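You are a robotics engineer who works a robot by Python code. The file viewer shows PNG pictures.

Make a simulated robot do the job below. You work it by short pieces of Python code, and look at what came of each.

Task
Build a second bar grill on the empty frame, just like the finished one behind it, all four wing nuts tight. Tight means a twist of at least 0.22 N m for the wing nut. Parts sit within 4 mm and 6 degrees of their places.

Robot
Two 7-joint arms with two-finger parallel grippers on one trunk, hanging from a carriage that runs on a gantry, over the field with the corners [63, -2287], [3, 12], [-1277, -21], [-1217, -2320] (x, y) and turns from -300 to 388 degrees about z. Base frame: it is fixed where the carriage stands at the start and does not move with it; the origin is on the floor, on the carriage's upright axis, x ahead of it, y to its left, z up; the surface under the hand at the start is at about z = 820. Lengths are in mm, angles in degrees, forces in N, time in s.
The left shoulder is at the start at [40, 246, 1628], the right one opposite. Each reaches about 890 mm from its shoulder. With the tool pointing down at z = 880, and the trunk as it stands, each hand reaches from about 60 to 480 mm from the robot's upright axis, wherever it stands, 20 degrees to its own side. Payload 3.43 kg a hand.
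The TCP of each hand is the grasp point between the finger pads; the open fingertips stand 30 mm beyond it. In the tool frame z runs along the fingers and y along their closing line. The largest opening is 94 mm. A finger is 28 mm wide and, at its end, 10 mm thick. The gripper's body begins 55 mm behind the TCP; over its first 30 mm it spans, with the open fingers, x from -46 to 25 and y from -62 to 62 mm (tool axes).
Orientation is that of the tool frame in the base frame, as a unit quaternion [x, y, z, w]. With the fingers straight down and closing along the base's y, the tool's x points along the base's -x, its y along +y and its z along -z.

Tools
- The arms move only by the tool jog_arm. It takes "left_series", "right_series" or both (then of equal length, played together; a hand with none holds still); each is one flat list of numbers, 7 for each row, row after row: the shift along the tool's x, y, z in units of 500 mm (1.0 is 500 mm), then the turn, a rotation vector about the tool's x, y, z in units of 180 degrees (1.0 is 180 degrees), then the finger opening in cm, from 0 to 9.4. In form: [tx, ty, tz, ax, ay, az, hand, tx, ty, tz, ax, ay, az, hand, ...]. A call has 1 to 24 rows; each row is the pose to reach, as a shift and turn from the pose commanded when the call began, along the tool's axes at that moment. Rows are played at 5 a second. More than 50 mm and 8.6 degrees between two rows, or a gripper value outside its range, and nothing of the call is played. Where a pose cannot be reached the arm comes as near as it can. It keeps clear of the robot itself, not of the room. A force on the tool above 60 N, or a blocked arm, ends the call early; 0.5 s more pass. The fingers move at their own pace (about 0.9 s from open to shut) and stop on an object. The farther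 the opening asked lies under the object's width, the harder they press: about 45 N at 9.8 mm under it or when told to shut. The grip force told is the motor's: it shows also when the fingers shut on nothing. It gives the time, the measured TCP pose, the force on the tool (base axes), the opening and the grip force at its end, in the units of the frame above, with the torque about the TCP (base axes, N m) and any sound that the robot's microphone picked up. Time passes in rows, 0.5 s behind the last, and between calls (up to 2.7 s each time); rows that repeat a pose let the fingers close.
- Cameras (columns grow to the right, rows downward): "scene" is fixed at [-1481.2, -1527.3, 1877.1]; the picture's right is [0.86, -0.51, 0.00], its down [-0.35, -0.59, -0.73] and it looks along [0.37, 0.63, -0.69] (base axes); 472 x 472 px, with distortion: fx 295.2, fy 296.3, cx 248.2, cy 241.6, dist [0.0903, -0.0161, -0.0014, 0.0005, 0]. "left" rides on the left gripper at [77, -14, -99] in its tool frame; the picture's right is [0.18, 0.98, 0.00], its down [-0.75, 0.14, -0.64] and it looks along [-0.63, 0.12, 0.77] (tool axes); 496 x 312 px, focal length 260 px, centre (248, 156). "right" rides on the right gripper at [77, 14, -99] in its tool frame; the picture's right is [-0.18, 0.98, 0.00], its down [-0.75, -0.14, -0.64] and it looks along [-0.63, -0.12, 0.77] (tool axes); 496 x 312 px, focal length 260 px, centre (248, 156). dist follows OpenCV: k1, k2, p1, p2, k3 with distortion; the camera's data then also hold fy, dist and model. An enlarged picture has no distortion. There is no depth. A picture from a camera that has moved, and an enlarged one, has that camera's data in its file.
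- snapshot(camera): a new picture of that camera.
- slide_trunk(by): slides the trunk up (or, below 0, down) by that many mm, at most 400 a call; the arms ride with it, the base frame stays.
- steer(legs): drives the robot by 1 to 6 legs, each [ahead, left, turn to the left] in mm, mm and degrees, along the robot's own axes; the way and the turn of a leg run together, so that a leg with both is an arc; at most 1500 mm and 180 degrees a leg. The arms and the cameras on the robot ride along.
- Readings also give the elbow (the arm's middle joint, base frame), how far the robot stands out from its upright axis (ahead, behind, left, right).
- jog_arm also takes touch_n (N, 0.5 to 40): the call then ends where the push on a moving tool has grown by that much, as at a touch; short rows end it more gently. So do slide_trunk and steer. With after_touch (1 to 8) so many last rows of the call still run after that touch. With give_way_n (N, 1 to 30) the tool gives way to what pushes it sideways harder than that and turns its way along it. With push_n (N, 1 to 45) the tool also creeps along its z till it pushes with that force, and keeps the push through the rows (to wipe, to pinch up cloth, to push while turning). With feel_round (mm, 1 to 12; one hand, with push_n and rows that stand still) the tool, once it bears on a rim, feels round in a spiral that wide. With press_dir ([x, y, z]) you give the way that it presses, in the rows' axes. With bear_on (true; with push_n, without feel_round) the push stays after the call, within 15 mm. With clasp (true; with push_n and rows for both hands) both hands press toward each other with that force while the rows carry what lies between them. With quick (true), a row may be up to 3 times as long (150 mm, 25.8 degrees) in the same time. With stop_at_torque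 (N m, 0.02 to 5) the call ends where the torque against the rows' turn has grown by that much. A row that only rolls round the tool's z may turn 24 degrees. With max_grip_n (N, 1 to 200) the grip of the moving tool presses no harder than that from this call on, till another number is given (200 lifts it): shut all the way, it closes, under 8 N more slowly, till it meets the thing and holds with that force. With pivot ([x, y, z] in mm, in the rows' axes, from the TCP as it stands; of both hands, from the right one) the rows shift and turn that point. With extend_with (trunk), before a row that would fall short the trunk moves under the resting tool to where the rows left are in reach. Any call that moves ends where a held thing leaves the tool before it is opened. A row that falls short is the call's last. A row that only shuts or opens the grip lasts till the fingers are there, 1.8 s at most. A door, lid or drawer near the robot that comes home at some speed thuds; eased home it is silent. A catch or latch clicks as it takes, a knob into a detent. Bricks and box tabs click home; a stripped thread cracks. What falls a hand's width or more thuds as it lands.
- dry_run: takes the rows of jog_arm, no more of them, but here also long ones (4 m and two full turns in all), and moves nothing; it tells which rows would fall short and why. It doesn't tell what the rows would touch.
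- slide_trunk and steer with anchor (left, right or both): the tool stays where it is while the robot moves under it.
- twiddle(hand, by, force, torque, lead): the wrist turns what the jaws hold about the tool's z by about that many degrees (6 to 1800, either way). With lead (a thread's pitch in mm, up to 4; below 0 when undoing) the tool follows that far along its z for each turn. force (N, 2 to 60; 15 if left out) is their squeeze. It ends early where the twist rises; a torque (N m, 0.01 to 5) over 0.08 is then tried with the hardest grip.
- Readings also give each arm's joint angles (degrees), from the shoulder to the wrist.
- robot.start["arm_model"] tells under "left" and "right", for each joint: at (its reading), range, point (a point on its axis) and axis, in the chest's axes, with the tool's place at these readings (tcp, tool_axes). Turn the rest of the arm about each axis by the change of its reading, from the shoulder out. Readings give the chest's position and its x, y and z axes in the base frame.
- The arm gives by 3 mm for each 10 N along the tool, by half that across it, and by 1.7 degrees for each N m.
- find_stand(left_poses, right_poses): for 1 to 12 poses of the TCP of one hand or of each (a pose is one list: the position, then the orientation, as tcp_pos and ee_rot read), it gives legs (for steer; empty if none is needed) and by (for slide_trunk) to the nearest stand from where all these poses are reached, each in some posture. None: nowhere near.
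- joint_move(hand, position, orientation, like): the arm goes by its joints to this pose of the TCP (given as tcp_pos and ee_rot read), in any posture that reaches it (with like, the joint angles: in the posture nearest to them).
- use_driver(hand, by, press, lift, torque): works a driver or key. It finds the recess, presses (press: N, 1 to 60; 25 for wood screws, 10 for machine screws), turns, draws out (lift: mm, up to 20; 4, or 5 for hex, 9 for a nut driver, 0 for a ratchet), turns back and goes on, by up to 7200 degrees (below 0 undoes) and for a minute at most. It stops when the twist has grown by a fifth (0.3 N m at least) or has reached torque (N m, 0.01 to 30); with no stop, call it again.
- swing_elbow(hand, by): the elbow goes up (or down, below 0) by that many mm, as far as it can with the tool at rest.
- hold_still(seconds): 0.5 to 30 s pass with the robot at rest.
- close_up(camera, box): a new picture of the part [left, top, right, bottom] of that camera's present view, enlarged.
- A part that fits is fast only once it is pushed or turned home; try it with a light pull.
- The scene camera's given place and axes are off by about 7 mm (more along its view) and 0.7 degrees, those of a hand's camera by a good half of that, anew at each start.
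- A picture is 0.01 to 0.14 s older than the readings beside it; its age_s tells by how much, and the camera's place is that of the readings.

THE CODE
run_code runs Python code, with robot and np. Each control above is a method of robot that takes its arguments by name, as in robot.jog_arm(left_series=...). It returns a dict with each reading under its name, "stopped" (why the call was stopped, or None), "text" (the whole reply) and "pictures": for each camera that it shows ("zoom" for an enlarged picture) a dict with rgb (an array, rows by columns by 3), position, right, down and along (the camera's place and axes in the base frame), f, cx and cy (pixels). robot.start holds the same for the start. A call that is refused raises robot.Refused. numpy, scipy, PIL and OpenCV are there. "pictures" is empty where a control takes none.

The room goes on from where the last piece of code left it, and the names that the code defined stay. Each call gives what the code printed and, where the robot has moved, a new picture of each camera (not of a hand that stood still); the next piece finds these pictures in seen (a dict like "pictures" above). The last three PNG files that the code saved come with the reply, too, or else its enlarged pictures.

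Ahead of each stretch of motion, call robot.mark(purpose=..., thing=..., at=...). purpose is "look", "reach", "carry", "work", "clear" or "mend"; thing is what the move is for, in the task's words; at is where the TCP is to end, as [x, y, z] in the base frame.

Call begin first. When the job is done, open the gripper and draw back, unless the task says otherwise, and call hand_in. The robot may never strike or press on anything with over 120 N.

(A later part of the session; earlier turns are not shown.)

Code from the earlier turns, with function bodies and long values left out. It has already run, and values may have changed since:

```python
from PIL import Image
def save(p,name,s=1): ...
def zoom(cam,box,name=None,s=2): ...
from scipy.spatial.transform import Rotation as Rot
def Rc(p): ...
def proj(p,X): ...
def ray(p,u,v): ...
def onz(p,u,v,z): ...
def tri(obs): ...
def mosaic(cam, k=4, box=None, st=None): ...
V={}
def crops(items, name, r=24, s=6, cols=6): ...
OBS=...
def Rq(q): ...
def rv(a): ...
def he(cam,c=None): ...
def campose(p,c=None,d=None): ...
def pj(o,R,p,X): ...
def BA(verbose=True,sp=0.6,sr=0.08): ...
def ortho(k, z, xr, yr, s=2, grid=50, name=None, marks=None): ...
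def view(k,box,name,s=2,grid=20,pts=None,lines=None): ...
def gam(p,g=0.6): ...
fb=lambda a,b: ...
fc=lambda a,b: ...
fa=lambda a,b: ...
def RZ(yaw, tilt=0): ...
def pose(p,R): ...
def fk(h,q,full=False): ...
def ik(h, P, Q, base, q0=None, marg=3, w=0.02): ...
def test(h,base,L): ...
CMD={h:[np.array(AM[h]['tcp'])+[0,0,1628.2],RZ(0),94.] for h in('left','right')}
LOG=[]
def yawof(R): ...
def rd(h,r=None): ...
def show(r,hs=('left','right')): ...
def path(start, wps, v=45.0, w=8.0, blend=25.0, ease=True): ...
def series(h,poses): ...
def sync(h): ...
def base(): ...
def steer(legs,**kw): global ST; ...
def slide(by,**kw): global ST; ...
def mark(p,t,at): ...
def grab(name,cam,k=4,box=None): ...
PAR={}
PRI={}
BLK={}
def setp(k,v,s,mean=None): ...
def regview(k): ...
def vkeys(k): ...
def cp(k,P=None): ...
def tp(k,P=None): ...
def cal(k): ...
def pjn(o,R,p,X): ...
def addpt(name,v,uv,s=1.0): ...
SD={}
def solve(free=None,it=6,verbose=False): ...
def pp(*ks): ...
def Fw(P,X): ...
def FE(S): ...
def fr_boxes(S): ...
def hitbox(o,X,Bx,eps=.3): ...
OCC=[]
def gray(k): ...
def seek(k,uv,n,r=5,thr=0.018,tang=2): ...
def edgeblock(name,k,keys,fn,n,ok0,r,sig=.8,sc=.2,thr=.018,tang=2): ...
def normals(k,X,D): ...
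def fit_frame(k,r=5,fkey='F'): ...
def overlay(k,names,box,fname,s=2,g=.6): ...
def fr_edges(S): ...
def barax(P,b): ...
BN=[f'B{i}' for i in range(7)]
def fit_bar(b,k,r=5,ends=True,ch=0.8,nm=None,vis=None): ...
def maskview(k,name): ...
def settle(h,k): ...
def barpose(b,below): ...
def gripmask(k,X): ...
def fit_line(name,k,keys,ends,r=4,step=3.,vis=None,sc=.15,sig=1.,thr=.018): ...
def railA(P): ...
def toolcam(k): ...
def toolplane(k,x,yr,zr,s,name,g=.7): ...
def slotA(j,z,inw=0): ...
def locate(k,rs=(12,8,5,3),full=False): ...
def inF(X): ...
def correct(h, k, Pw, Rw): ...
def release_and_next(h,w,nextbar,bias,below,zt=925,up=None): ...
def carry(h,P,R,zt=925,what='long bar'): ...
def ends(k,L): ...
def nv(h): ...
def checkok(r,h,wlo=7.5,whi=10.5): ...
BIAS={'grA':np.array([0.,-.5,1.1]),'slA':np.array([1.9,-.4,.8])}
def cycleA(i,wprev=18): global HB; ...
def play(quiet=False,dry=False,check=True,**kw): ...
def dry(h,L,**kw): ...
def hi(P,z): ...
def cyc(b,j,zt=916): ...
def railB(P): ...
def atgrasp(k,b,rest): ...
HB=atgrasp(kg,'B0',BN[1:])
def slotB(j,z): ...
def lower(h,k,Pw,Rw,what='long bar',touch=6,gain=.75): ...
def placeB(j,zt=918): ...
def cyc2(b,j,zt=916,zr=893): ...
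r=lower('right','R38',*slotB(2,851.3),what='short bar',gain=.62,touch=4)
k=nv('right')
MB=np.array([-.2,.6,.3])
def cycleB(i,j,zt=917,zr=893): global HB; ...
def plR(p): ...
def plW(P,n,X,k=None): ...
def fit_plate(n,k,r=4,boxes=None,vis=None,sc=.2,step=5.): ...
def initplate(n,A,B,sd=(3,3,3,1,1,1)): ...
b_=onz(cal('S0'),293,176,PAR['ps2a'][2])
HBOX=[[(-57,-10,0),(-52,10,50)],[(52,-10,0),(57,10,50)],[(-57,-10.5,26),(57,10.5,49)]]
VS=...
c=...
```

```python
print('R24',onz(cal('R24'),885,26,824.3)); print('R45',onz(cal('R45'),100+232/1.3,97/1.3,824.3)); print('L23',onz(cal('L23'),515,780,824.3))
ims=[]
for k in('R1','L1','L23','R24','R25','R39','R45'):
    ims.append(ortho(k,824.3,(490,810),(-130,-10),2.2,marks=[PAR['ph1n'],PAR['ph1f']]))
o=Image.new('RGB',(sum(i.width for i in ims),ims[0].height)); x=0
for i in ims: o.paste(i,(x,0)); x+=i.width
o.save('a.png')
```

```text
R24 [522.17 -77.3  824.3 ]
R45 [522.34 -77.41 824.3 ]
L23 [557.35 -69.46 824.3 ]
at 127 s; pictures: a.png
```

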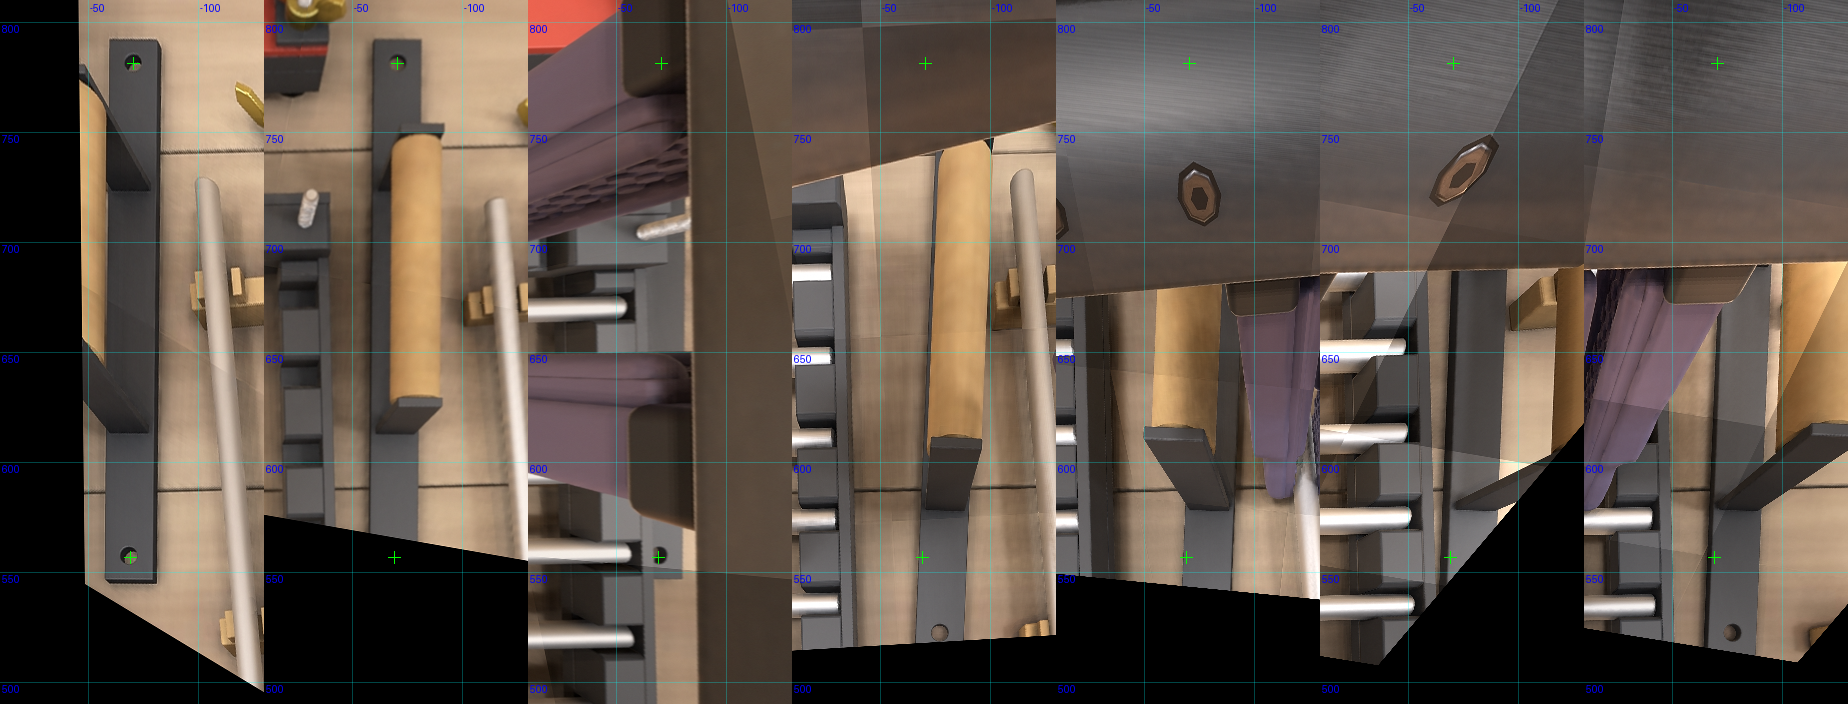

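```python
del OBS['h1n']['R24']; del BLK[('pt','h1n','R24')]
for k in [k for k in BLK if isinstance(k,tuple) and k[0]=='e' and k[1] in('H1','H2')]: del BLK[k]
grab('S1v','scene')
a=V['S0']['rgb'][120:600]; b=V['S1v']['rgb'][120:600]; Image.fromarray(np.vstack([a,b])).resize((1545,1440),Image.LANCZOS).save('a.png')
for l in LOG:
    if 60<l['time_s']<72: print([x for x in l['text'].split('\n') if not x.startswith(('left_','right_','trunk','robot x','stands','chest'))])
```

```text
['time_s: 61.6', "left joints allow a turn about the tool's z of: [190.0, -360.0]"]
['time_s: 62.8', "left joints allow a turn about the tool's z of: [240.0, -360.0]"]
['time_s: 63.9', "left joints allow a turn about the tool's z of: [240.0, -360.0]"]
['time_s: 66.5', "right hand out of reach, approached as far as the arm can: row 4 (row 4: the arm would meet the robot's body; short by 21.0 mm and 3.0 degrees)", "left joints allow a turn about the tool's z of: [160.0, -320.0]", "right joints allow a turn about the tool's z of: [210.0, 0.0]"]
['time_s: 71.8', "right joints allow a turn about the tool's z of: [230.0, -240.0]"]
at 127 s; pictures: a.png
```

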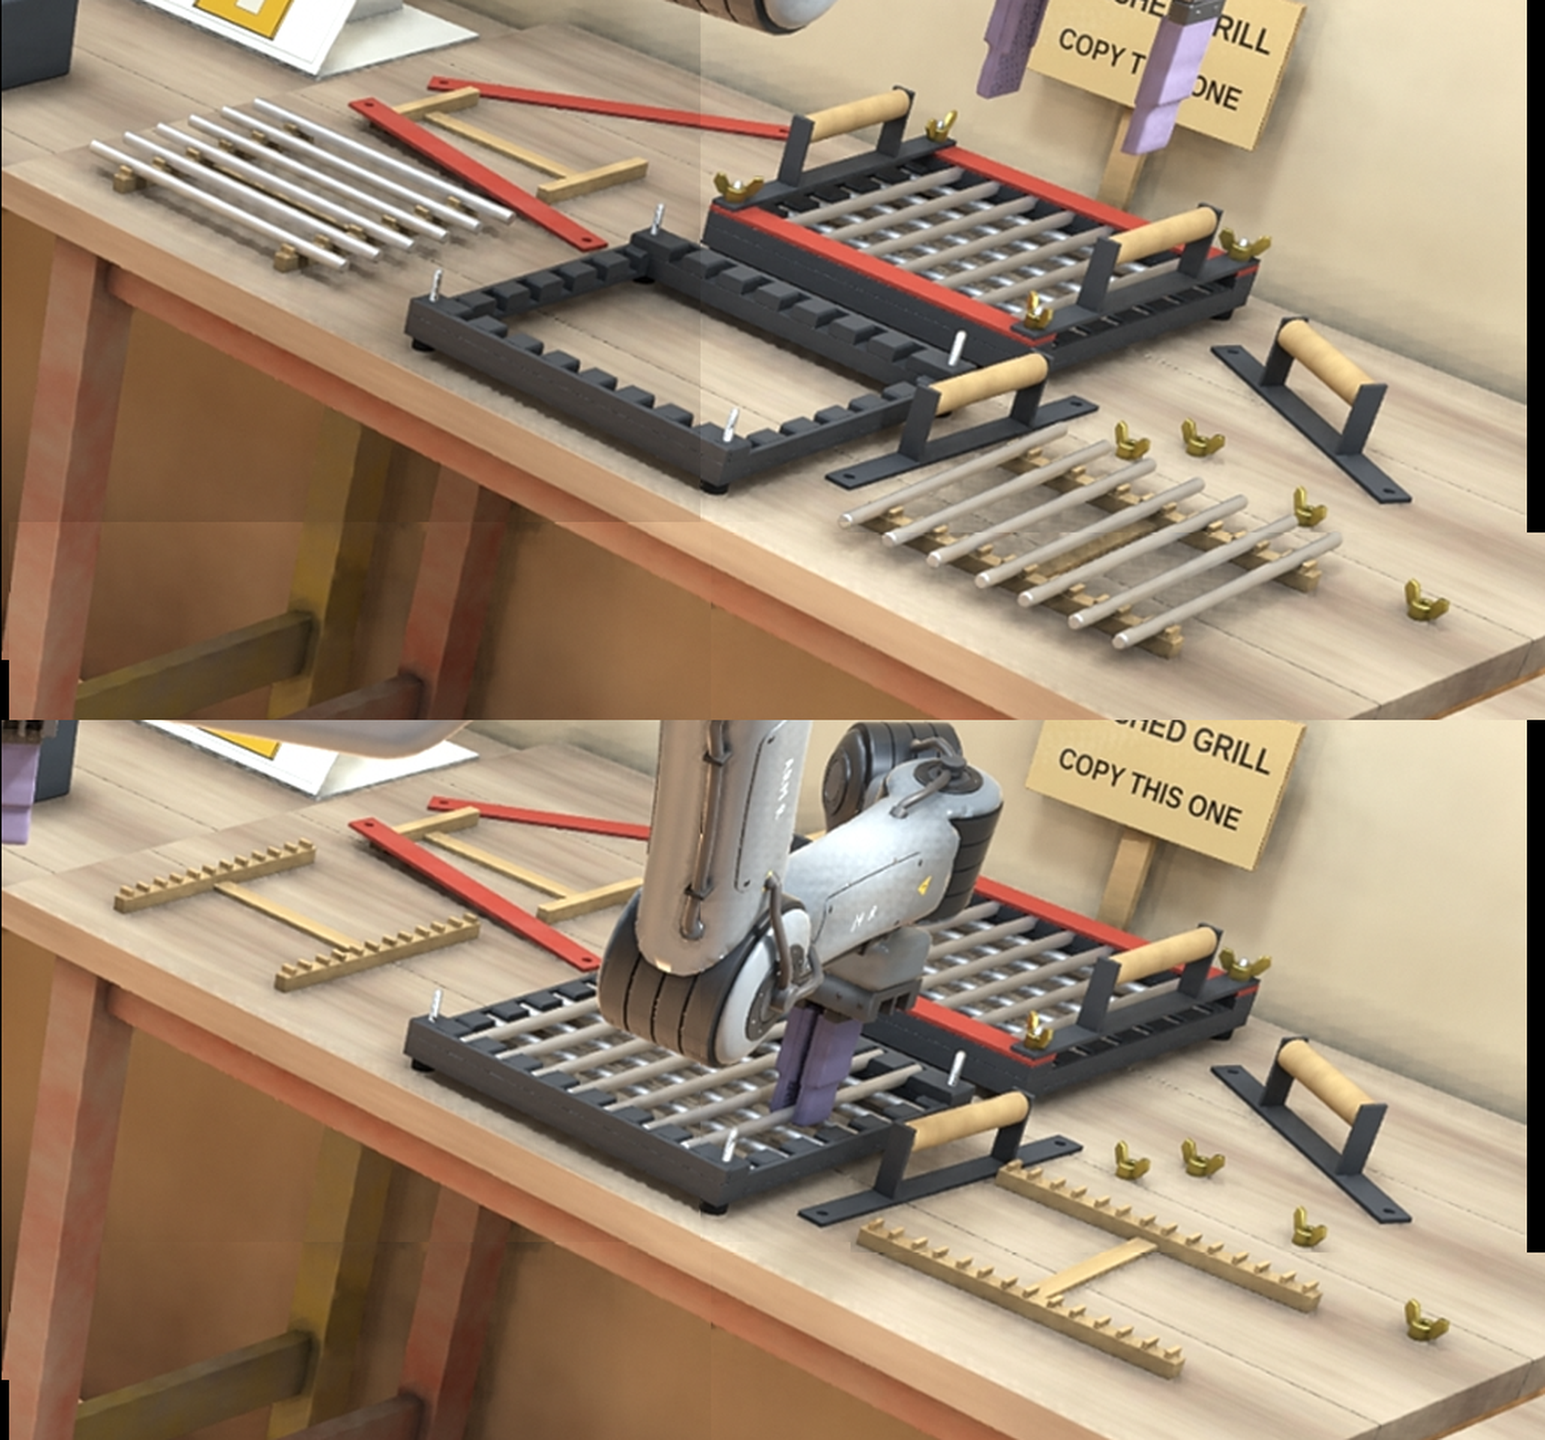

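```python
L0c,L1c,L2c,S0c=[cal(k) for k in('L0','L1','L2','S0')]
print('rest right rail far top corners',onz(L0c,1217,697,833),onz(L0c,1237,700,833),onz(L2c,1684,391,833),onz(L2c,1675,411,833),'near',onz(L2c,1466,358,833),onz(L2c,1461,376,833))
print('rest left rail far',onz(S0c,318,181,833),onz(S0c,310,178,833))
print('model corners',onz(L1c,1681,400,858),onz(L2c,1830,688,861),PAR['pmNL'],PAR['pmFL'],PAR['pmNR'])
print('table back edge',onz(L1c,1900,748,821),onz(L2c,1900,600,821))
def vdry(h,segs,**kw):
    b0=base(); L=[]
    for b,ps in segs:
        B=rv([0,0,b0[2]-b[0]])
        L+=[(B@np.array(p,float)+[0,0,b0[3]-b[1]],B@R) for p,R in ps]
    t=robot.dry_run(**{h+'_series':series(h,[(p,R,22) for p,R in L])},**kw); print(len(L),t['text'])
def RT(yaw,tilt):  # tilt>0: fingertips swing toward the camera side
    return RZ(yaw)@rv([0,tilt,0])
def hook(c,head,tilt,top,dz=0,off=12.):
    # tool pose whose lowest fingertip edge lies beyond the strap's far edge; head = direction of the strap's far normal
    n=np.array([np.cos(np.radians(head)),np.sin(np.radians(head)),0]); R=RT(head-180,tilt) if top else RT(head,-tilt)
    e=np.array([-14 if top else 14,0,30.]); return np.r_[c[:2],822.+dz]+n*off-R@e,R
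s1=[((711,448,925),RZ(-95.5)),((711,448,855),RZ(-95.5)),((711,448,915),RZ(-95.5)),((692,110,917),RZ(-88.6)),((692,110,887),RZ(-88.6)),((692,110,930),RZ(-88.6))]
for hd,z in((-57,1378),(-50,1378),(-40,1378)): print(hd,z); vdry('left',[((hd,z),s1)])
c0=PAR['S2'][:2]; c1=np.array([856,412.])
for top in(True,False):
  for tilt in(45,52):
    dr=[hook(c0,36.6,tilt,top,40,24),hook(c0,36.6,tilt,top,0,24),hook((c0+c1)/2,19,tilt,top),hook(c1,1.5,tilt,top),hook(c1,1.5,tilt,top,50)]
    print('top',top,tilt,dr[1][0],dr[1][1][:,2])
    for b in((-55,1150),):
        q0=[20,70,80,20,-10,-45,-160 if top else 0]
        for P,R in dr: print('   ',*ik('left',P,R,(0,0,*b),q0=q0))
print(*ik('left',(856,357,852),RZ(-88.5),(0,0,-55,1150),q0=[20,70,80,20,-10,-80,-110]))
```

```text
rest right rail far top corners [835.83 387.9  833.  ] [836.03 399.19 833.  ] [836.27 399.15 833.  ] [838.56 388.81 833.  ] near [726.36 394.38 833.  ] [728.47 385.52 833.  ]
rest left rail far [828.81 568.03 833.  ] [827.55 580.43 833.  ]
model corners [759.41 259.32 858.  ] [1006.32  261.75  861.  ] [769.35 247.04 877.31] [992.3  251.81 876.  ] [776.5  -23.15 876.37]
table back edge [1041.03  463.29  821.  ] [1047.98  301.6   821.  ]
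-57 1378
6 every row is in reach
-50 1378
6 every row is in reach
-40 1378
6 every row is in reach
top True 45 [925.85 510.42 853.11] [ 0.57  0.42 -0.71]
    [  -1.12   63.09   71.21   34.69   -8.76  -51.67 -153.28] 0.0 [ 487.45  283.18 1022.89]
    [   1.03   63.45   67.63   27.44   -7.34  -45.02 -153.14] 0.0 [ 491.61  278.08 1024.67]
    [   0.48   45.27   85.03   58.72  -20.77  -57.5  -169.  ] 0.0 [442.35 255.38 933.74]
    [   3.12   41.06   94.55   65.88  -46.76  -61.5  -169.  ] 0.0 [432.09 241.13 915.22]
    [   8.84   44.02   96.57   68.99  -50.49  -70.03 -169.  ] 0.0 [453.33 231.24 930.04]
top True 52 [922.87 508.21 851.5 ] [ 0.63  0.47 -0.62]
    [  -8.1    57.34   70.67   44.37   -7.82  -47.79 -147.48] 0.0 [464.44 291.02 992.13]
    [  -6.74   57.02   67.16   38.73   -6.18  -42.   -146.73] 0.0 [466.42 285.96 989.41]
    [  -1.01   40.61   85.16   63.79  -19.54  -50.59 -169.  ] 0.0 [423.8  249.75 913.08]
    [   1.33   37.07   95.34   69.65  -46.38  -53.32 -169.  ] 0.0 [413.97 237.42 898.44]
    [   7.15   40.05   97.99   73.06  -50.78  -62.14 -169.  ] 0.0 [437.26 226.23 911.93]
top False 45 [925.85 510.42 853.11] [ 0.57  0.42 -0.71]
    [ -1.06  63.08  71.22  34.69  -8.69 -51.68  26.62] 0.0 [ 487.51  283.07 1022.85]
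    [  1.09  63.44  67.66  27.43  -7.27 -45.03  26.74] 0.0 [ 491.67  277.98 1024.64]
    [  7.97  43.87  86.72  59.8  -10.99 -59.84  -4.17] 0.0 [454.13 229.32 929.81]
    [ 24.86  37.3   97.35  71.61 -10.55 -72.84 -37.99] 0.0 [471.4  156.99 920.85]
    [ 26.08  39.58  94.27  75.22 -10.27 -78.62 -35.63] 0.0 [480.81 160.9  932.32]
top False 52 [922.87 508.21 851.5 ] [ 0.63  0.47 -0.62]
    [ -8.01  57.33  70.69  44.37  -7.74 -47.81  32.36] 0.0 [464.53 290.81 992.03]
    [ -6.64  57.    67.21  38.73  -6.09 -42.01  33.09] 0.0 [466.51 285.75 989.3 ]
    [  2.88  39.97  86.62  64.13 -16.49 -51.89   4.2 ] 0.0 [430.49 235.63 910.81]
    [ 32.    35.12 103.33  74.85 -10.67 -69.24 -48.24] 0.0 [480.1  126.85 926.04]
    [ 32.52  36.79  99.09  78.84 -10.29 -74.66 -44.43] 0.0 [486.68 131.09 934.17]
[ 23.95  61.03  64.73  33.41 -11.76 -97.27 -99.89] 0.0 [ 518.1   229.95 1028.04]
at 127 s; pictures: scene
```

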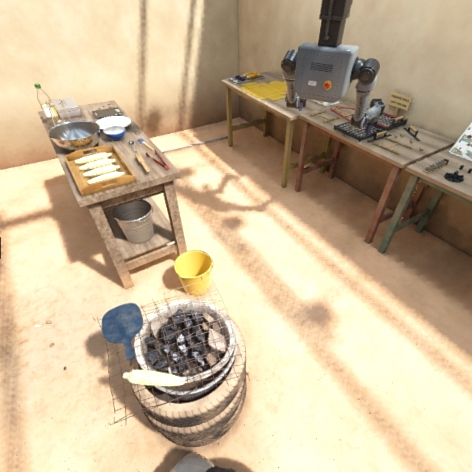

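```python
P0,R0,_=CMD['right']; mark('clear','short bar',hi(P0,930))
play(right=[(P0,R0,18)],quiet=True)
r=play(right=path(CMD['right'],[(P0+[0,0,16],R0,18,16),(P0+[6,0,54],R0,36,25)],blend=6))
kR=nv('right'); save(V[kR],'a.png',.7)
mark('reach','strap',(711,448,925))
steer([[0,0,-84.5]])
kL=nv('left'); save(V[kL],'b.png',.7); print(kR,kL)
play(left=path(CMD['left'],[((711,448,930),RZ(-95.5),40)]),dry=True)
```

```text
t 129.2 stopped: None
  right [587.    4.1 930.8] yaw 1.60 d_cmd [ 0.17 -0.65  0.28] [-0.    0.11  0.19] F [-0.8, -0.6, -0.2] T [0.0, -0.02, 0.01] w 36.4 g 0.1 q [  19.   -6.   21.   86.  -44. -107.   52.]
  | right joints allow a turn about the tool's z of: [200.0, -20.0]
t 133.0 stopped: None
  left [ 608.2 -274.7  933. ] yaw -122.36 d_cmd [0. 0. 0.] [0. 0. 0.] F [-0.1, -0.8, -0.2] T [0.03, -0.01, 0.01] w 27.3 g 0.0 q [  27.    4.   10.   73.   -8. -100.  -71.]
  right [  70.4 -582.6  929.9] yaw -81.89 d_cmd [0. 0. 0.] [0. 0. 0.] F [0.1, -0.6, 0.3] T [-0.01, 0.05, -0.02] w 36.4 g 0.1 q [  19.   -6.   21.   86.  -44. -107.   52.]
(0.4, 3.0, -54.3, 1378.0) [0.4, -0.4, 1378.0] [[0.5862, -0.8102, 0.0], [0.8102, 0.5862, -0.0001], [0.0001, 0.0001, 1.0]]
R46 L47
18 rows: every row is in reach
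at 133 s; pictures: scene, right, left, a.png, b.png
```

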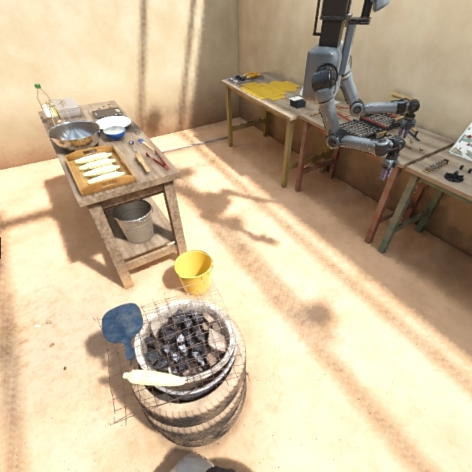

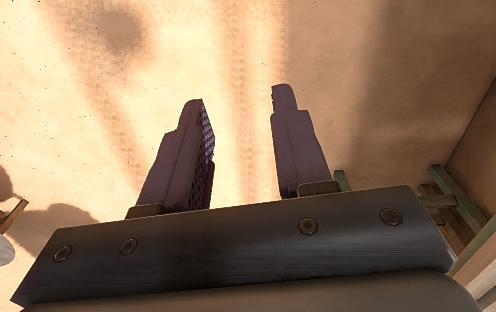

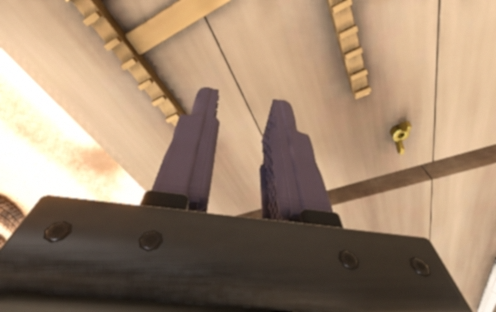

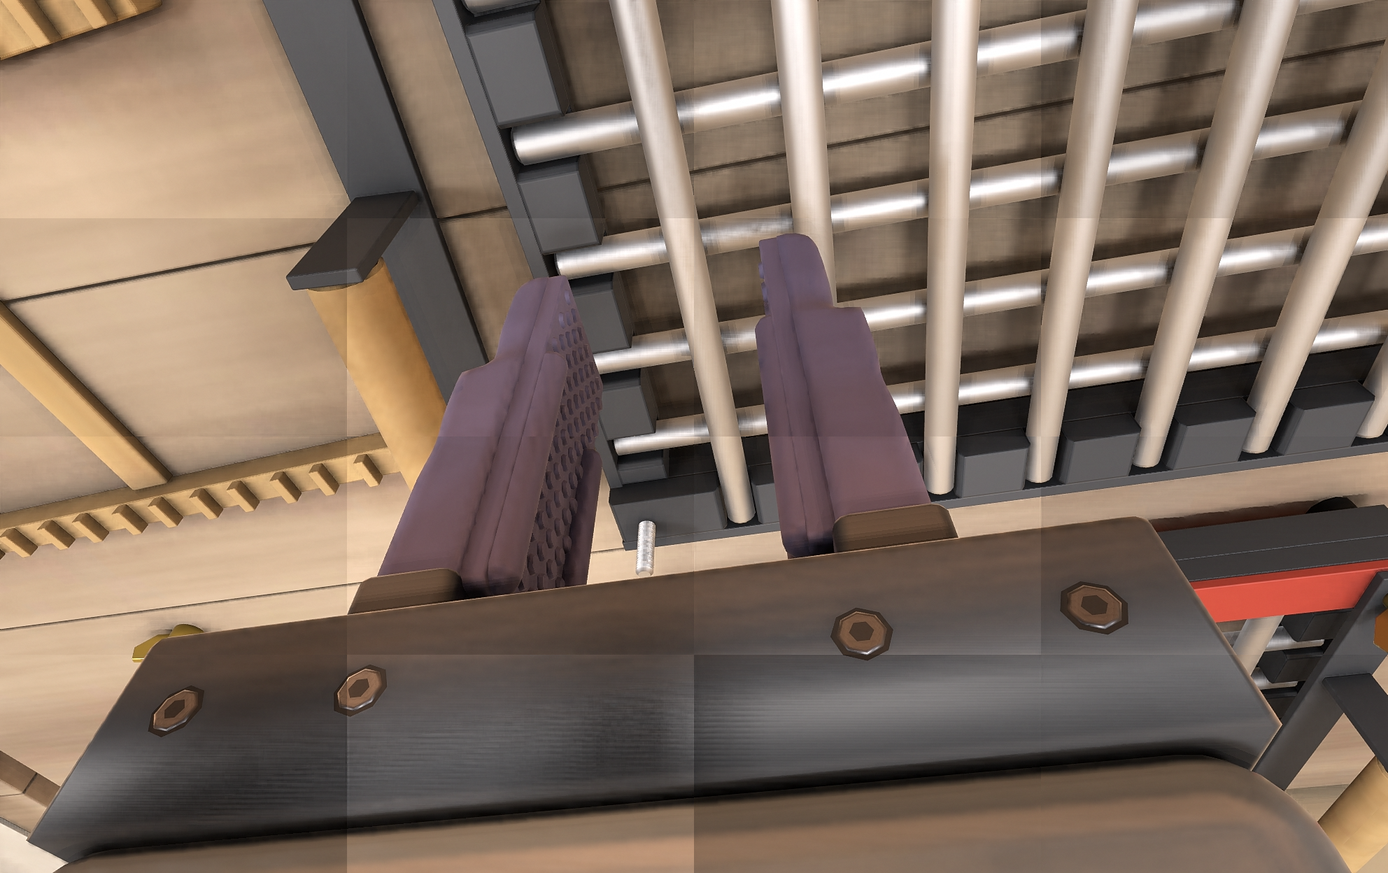

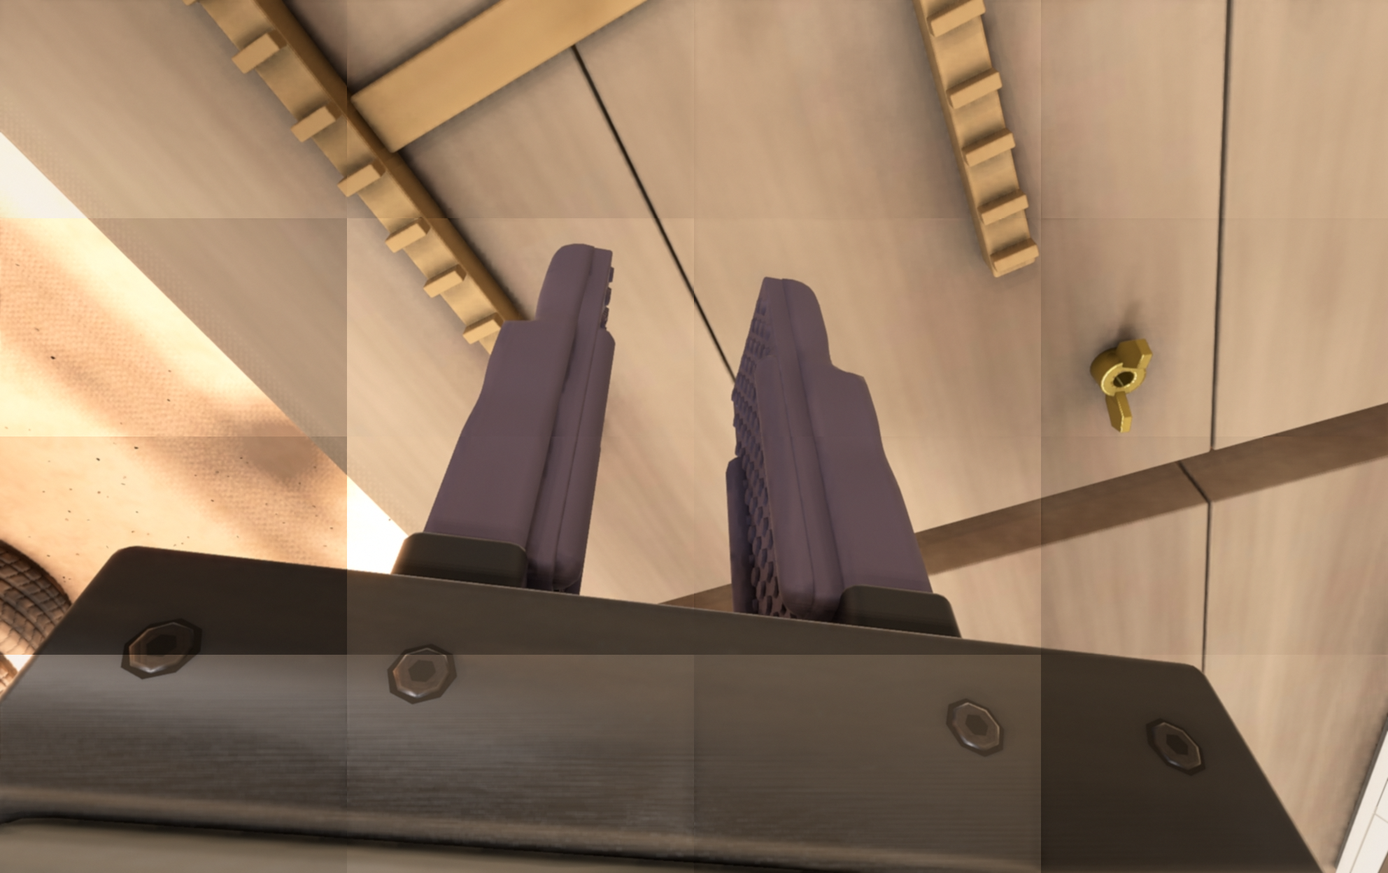

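```python
FLIP=np.diag([1.,-1,-1])
def plategrasp(n,s=0.,ztool=24.,flip=False):
    # tool x along the plate's +x (or -x); ztool: depth of the plate's top in the tool
    p=PAR[n]; Rp=plR([0,0,0,p[3],p[4],0]); R=Rp@FLIP
    if flip: R=R@rv([0,0,180])
    return p[:3]+Rp@[s,0,0]-R@[0,0,ztool],R
P,R=plategrasp('S1',0,24); print(P,yawof(R),R[:,2])
mark('reach','strap',P)
r=play(left=path(CMD['left'],[(hi(P,932)+[0,-40,0],R,40),(P+[0,0,62],R,40,18)],blend=20))
k=nv('left'); regview(k); kh=k
for r_ in(12,7,4): c=fit_plate('S1',k,r_); solve(free=['d'+k])
print(c,PAR['d'+k]-PRI['d'+k][0],tp(k)[0]-CMD['left'][0]); overlay(k,['S1'],[0,0,1984,1000],'a',1,.9)
```

```text
[711.25 446.76 855.19] -95.53589616997701 [ 0.    0.04 -1.  ]
t 137.4 stopped: None
  left [709.2 446.9 915.8] yaw -95.19 d_cmd [-2.05  0.14 -1.39] [-0.07 -0.05  0.34] F [0.7, -0.3, 0.0] T [0.01, -0.02, -0.01] w 39.0 g 0.0 q [  -1.   36.   90.   56.  -17.  -91. -114.]
  | left joints allow a turn about the tool's z of: [170.0, -360.0]
93 [ 0.61 -0.19  0.24 -0.02 -0.03 -0.13] [-2.7  -0.16 -0.63]
at 137 s; pictures: scene, left, a.png
```

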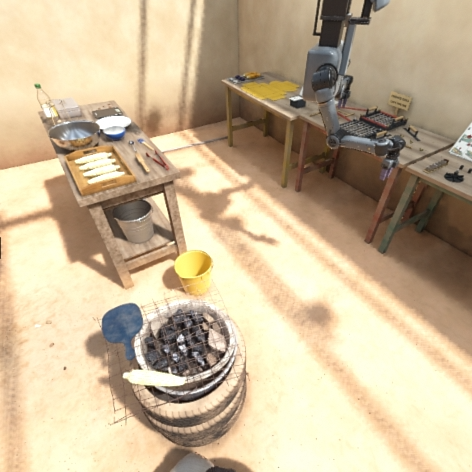

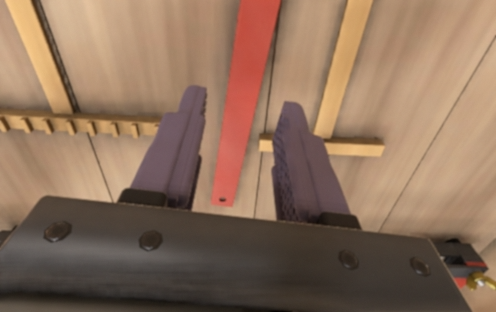

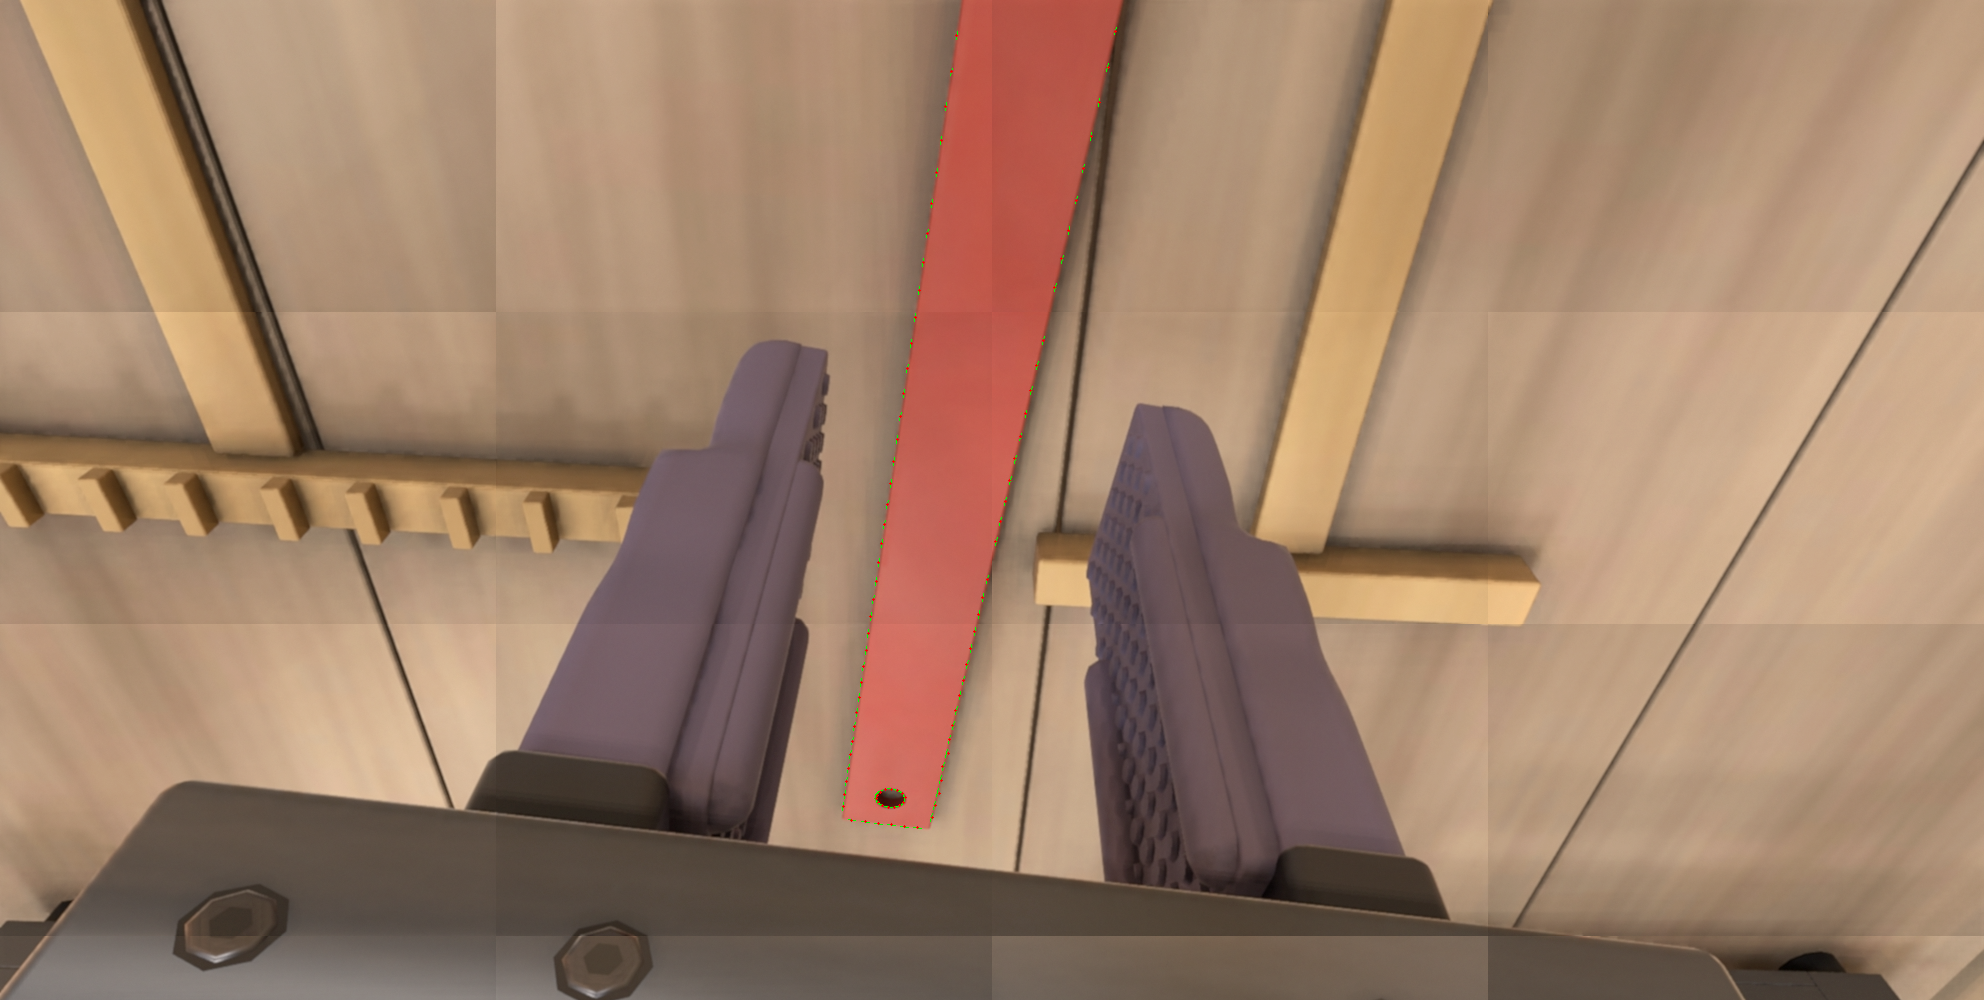

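```python
setp('KS',[782.,392.,833.,1.5,55,6],[3,3,1.5,1,3,1])
def restS(P):
    x,y,z,a,l,w=P['KS']; R=rv([0,0,a]); c=[R@[i*l,j*w,0]+[x,y,z] for i,j in((-1,-1),(1,-1),(1,1),(-1,1))]
    return [[c[i],c[(i+1)%4]] for i in range(4)]
for r_ in(6,4,3):
    c=[fit_line('restS',q,['KS'],restS,r_,step=3) for q in('L0','L1','L2',kh)]+[fit_line('railA',kh,['KA'],railA,r_,step=2.5),fit_plate('S1',kh,r_)]; solve()
print(c); pp('KS','S1','SS','left'); print(PAR['d'+kh]-PRI['d'+kh][0])
P,R=plategrasp('S1',0,24); b=np.array([-2,-.2,0]); R=rv([0,0,-.15])@R
mark('reach','strap',P)
r=play(left=path(CMD['left'],[(P-b+[0,0,15],R,36,22),(P-b,R,36,9)],blend=8)+[(P-b,R,0)]); checkok(r,'left',20,25)
k=nv('left'); regview(k); kg=k
for r_ in(10,6,3): c=[fit_line('restS',k,['KS'],restS,r_,step=2),fit_line('railA',k,['KA'],railA,r_,step=1.5)]; solve(free=['d'+k])
print(c,PAR['d'+k]-PRI['d'+k][0],SD['d'+k],tp(k)[0]-CMD['left'][0])
def tohand(n,k,nh):
    T,R=tp(k); p=PAR[n]; c=(R.T@(p[:3]-T))*[1,-1,-1]; M=FLIP@R.T@plR(p); e=Rot.from_matrix(M).as_euler('ZYX',degrees=True)
    if abs(e[0])>90: e=Rot.from_matrix(M@rv([0,0,180])).as_euler('ZYX',degrees=True)
    print('in hand before closing',c,e); setp(nh,[c[0],0,c[2],0,e[1],0],[.3,1,.5,.5,.5,.7])
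tohand('S1',k,'S1h')
for r_ in(10,6,3): c=fit_plate('S1h',k,r_); solve(free=['S1h'])
print(c); pp('S1h'); overlay(k,['S1h','restS','railA'],[0,0,1984,1000],'a',1,.9)
```

```text
[37, 46, 76, 30, 24, 94]
KS [782.53 392.51 832.52   1.47  54.7    5.97] +- [0.31 0.22 0.69 0.17 0.23 0.09]
S1 [711.24 447.87 831.23  84.53  -2.6   -0.21] +- [0.2  0.24 0.69 0.05 0.07 0.34]
SS [145.98  11.89   3.17 135.11   3.66] +- [0.17 0.04 0.08 0.09 0.07]
left [-2.    3.45  3.79 -0.16  0.06  0.07] +- [0.17 0.11 0.67 0.02 0.03 0.03]
[ 0.51  0.04  0.22 -0.02 -0.06 -0.08]
t 139.5 stopped: None
  left [711.  448.9 855.8] yaw -95.36 d_cmd [-2.14  1.91  0.59] [ 0.24 -0.13  0.26] F [-0.8, 0.3, 0.2] T [-0.06, -0.01, -0.04] w 23.3 g 45.6 q [  -3.   39.   86.   42.  -15.  -79. -114.]
  | left joints allow a turn about the tool's z of: [100.0, -360.0]
[57, 27] [-0.29 -0.34 -0.16  0.02 -0.02 -0.07] [0.3  0.25 0.25 0.08 0.06 0.06] [-2.76  1.43  0.94]
in hand before closing [ -1.68  -0.87 -24.86] [-0.12  0.2  -0.12]
28
S1h [ -1.68  -0.06 -24.54  -0.19  -0.06  -0.12] +- [0.3  0.08 0.38 0.1  0.44 0.69]
at 140 s; pictures: scene, left, a.png
```

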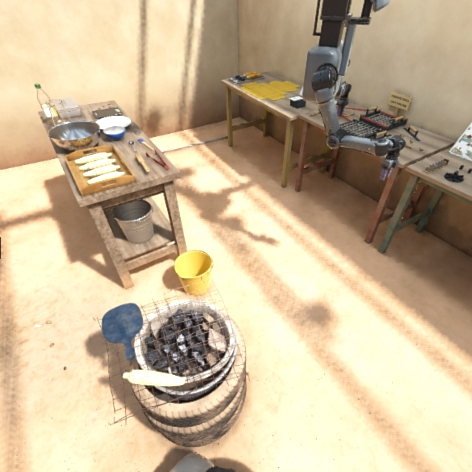

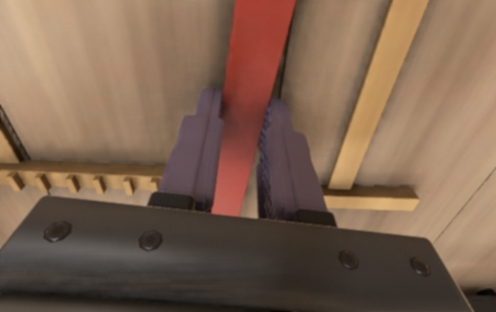

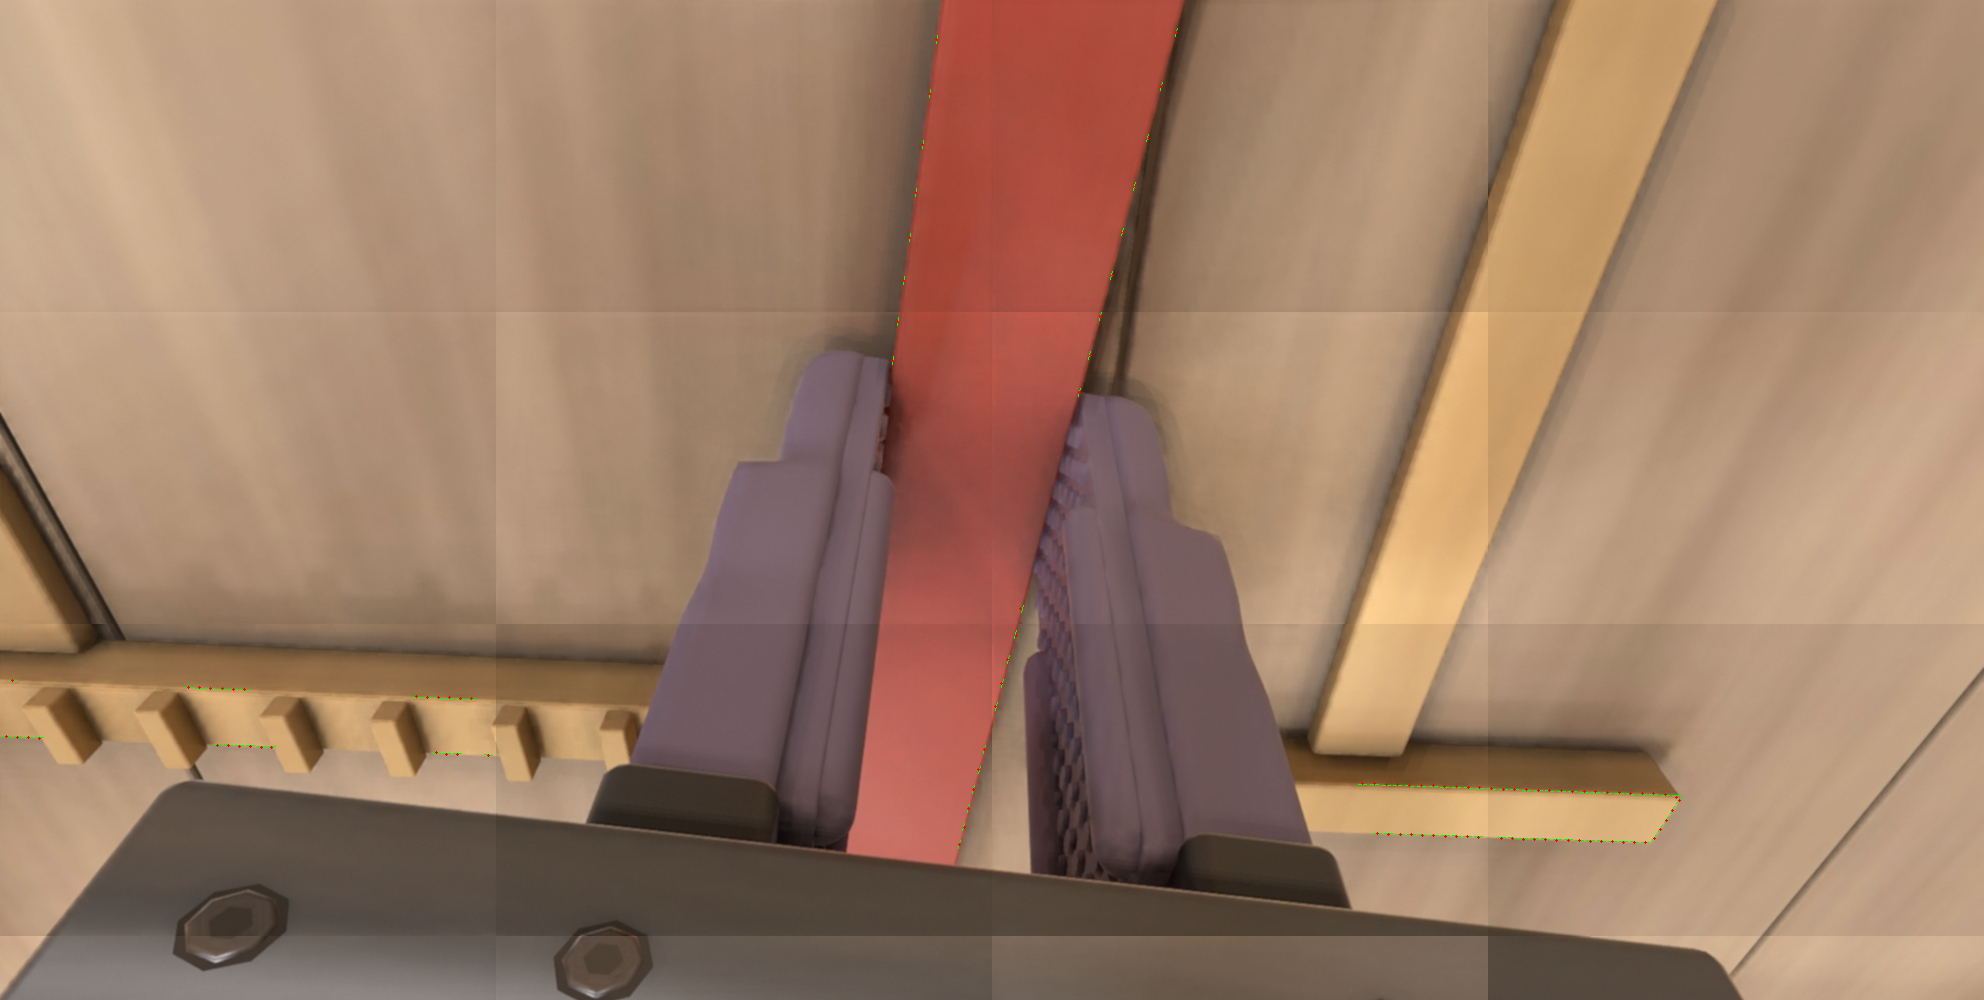

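```python
setp('RC',[850,4.86,234.6],[.01,.02,.1]); setp('RD',[840,4.86,279.4],[.01,.02,.1])
CN=[f'C{j}' for j in range(7)]; DN=[f'D{j}' for j in range(6)]
for j in range(7): c=Fw(PAR,[0,(j-3)*34,-5.1]); setp(CN[j],[c[0],c[1],PAR['F'][3],c[2]],[1,.5,.2,.6])
for j in range(6): c=Fw(PAR,[(j-2.5)*34,0,-14.9]); setp(DN[j],[c[0],c[1],PAR['F'][3]+90,c[2]],[.5,1,.2,.6])
OCC[:]=[[(u-5.5,-140,-20),(u+5.5,140,-9.5)] for u in (np.arange(6)-2.5)*34]+[[(-118,v-5.5,-10),(118,v+5.5,1)] for v in (np.arange(7)-3)*34]
XOCC=[]
def heldvis(k,nh):
    if nh is None: return lambda X:np.ones(len(X),bool)
    a,b,t=PAR['SS' if nh[0]=='S' else 'HS'][:3]; O=plW(PAR,nh,[0,0,0],k); Ax=np.array([plW(PAR,nh,e,k)-O for e in np.eye(3)])
    Bx=[[(-a-1,-b-1,-t),(a+1,b+1,0)]]+(HBOX if nh[0]=='H' else [])
    return lambda X:~hitbox(Ax@(cp(k)[0]-O),(X-O)@Ax.T,np.array(Bx,float),0)
def barvis(k,b,nh=None,upper=True):
    o=inF(cp(k)[0]); hv=heldvis(k,nh)
    def f(X):
        Y=inF(X); ok=(np.abs(Y[:,0])<98)&(np.abs(Y[:,1])<123)&~hitbox(o,Y,fr_boxes(PAR['FS']))&hv(X)
        if b[0]=='D' and upper: ok&=~hitbox(o,Y,np.array(OCC[6:13],float),-.5)
        if XOCC: ok&=~hitbox(o,Y,np.array(XOCC,float),0)
        return ok
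    return f
_ff=fit_frame
def fit_frame(k,r=5,nh=None):
    global gripmask
    g0=gripmask; hv=heldvis(k,nh); o=inF(cp(k)[0])
    gripmask=lambda k_,X:g0(k_,X)|~hv(X)|(hitbox(o,inF(X),np.array(XOCC,float),0) if XOCC else False)
    try: return _ff(k,r)
    finally: gripmask=g0
regview('R46'); locate('R46')
for r_ in(6,4,3):
    c=[fit_bar(b,'R46',r_,ends=False,vis=barvis('R46',b)) for b in CN+DN]
    for q,js in(('R45',range(1,7)),('R44',range(1,7)),('R39',range(3,7)),('R38',range(3,7)),('R33',range(5,7))):
        c.append(sum(fit_bar(CN[j],q,r_,ends=False,vis=barvis(q,'C')) for j in js))
    for q in('L23','R24','R26'): c.append(sum(fit_bar(b,q,r_,ends=False,vis=barvis(q,b,upper=False)) for b in DN))
    solve(free=CN+DN+['dR46'])
solve(verbose=True); print(c)
for b in CN+DN: print(b,inF([*PAR[b][:2],PAR[b][3]]),(PAR[b][2]-PAR['F'][3]).round(2),SD[b])
pp('F','S1h')
def place(nh,uv,zbot,yaw):
    # tool pose that puts the held plate's centre over frame point uv with its underside at zbot
    p=PAR[nh]; t=PAR['SS' if nh[0]=='S' else 'HS'][2]; Rp=rv([0,0,PAR['F'][3]+yaw]); R=Rp@plR(p).T@FLIP
    c=Fw(PAR,[*uv,0]); c[2]=zbot+t; return c-R@(p[:3]*[1,-1,-1]),R
def holes(k,nh):
    S=PAR['SS' if nh[0]=='S' else 'HS']; H=inF(plW(PAR,nh,[[S[3],0,-S[2]],[-S[3],0,-S[2]]],k)); print('  holes in frame',H[0],H[1]); return H
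zs=PAR['F'][2]+22
P,R=place('S1h',(112.1,0),zs+4,90); print(P,yawof(R),R[:,2]); b=np.array([-1.3,.6,.2])
P0,R0,_=CMD['left']; R=rv([0,0,-.2])@R; mark('carry','strap',P)
r=play(left=path(CMD['left'],[(hi(P0,922),R0,0,22),(hi(P-b,922),R,0,40),(P-b,R,0,7)],blend=22)); checkok(r,'left',20,25)
k=nv('left'); save(V[k],'a.png'); print(k)
```

```text
R46 n 140 pose [587.21   5.27 931.02] yaw 1.57 minus cmd [0.39 0.52 0.5 ] [0.06 0.1  0.15] d [ 0.18  0.38 -0.25  0.02 -0.02 -0.07] sd [0.13 0.12 0.17 0.05 0.07 0.04]
cost 748.7 n 1871 last step 0.008
[38, 15, 30, 33, 31, 24, 2, 0, 0, 25, 27, 21, 21, 109, 130, 107, 129, 56, 190, 133, 181]
C0 [   0.06 -102.53   -5.42] 0.1 [1.   0.16 0.11 0.59]
C1 [  0.05 -68.48  -5.45] -0.1 [1.   0.15 0.1  0.55]
C2 [  0.   -33.82  -5.21] 0.19 [1.   0.21 0.08 0.47]
C3 [ 0.05 -0.51 -5.32] -0.09 [1.   0.15 0.07 0.27]
C4 [ 0.06 33.46 -5.43] -0.0 [1.   0.18 0.07 0.28]
C5 [ 0.05 67.54 -5.49] -0.05 [1.   0.17 0.08 0.28]
C6 [  0.06 101.56  -5.45] -0.01 [1.   0.2  0.09 0.3 ]
D0 [-84.72  -0.09 -15.41] 89.96 [0.37 1.   0.14 0.46]
D1 [-51.54  -0.14 -15.64] 89.84 [0.13 1.   0.06 0.25]
D2 [-16.52  -0.08 -15.7 ] 89.94 [0.13 1.   0.05 0.23]
D3 [ 16.9   -0.12 -15.58] 89.94 [0.14 1.   0.07 0.25]
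D4 [ 50.67  -0.14 -15.68] 89.88 [0.18 1.   0.08 0.27]
D5 [ 84.45  -0.16 -15.37] 90.09 [0.16 1.   0.07 0.25]
F [579.67 107.33 855.5    1.43] +- [0.11 0.11 0.2  0.02]
S1h [ -1.68  -0.03 -24.52  -0.18  -0.08  -0.12] +- [0.3  0.12 0.42 0.11 0.45 0.69]
[691.71 111.85 909.17] -88.38123428901599 [-0. -0. -1.]
t 142.6 stopped: None
  left [692.5 110.4 908.2] yaw -88.70 d_cmd [-0.51 -0.85 -0.77] [ 0.08  0.2  -0.12] F [-0.4, -0.5, -2.2] T [0.03, 0.0, -0.02] w 23.3 g 44.8 q [   9.   11.   54.   88.   -5. -102.  -85.]
  | left joints allow a turn about the tool's z of: [140.0, -70.0]
L50
at 143 s; pictures: scene, left, a.png
```

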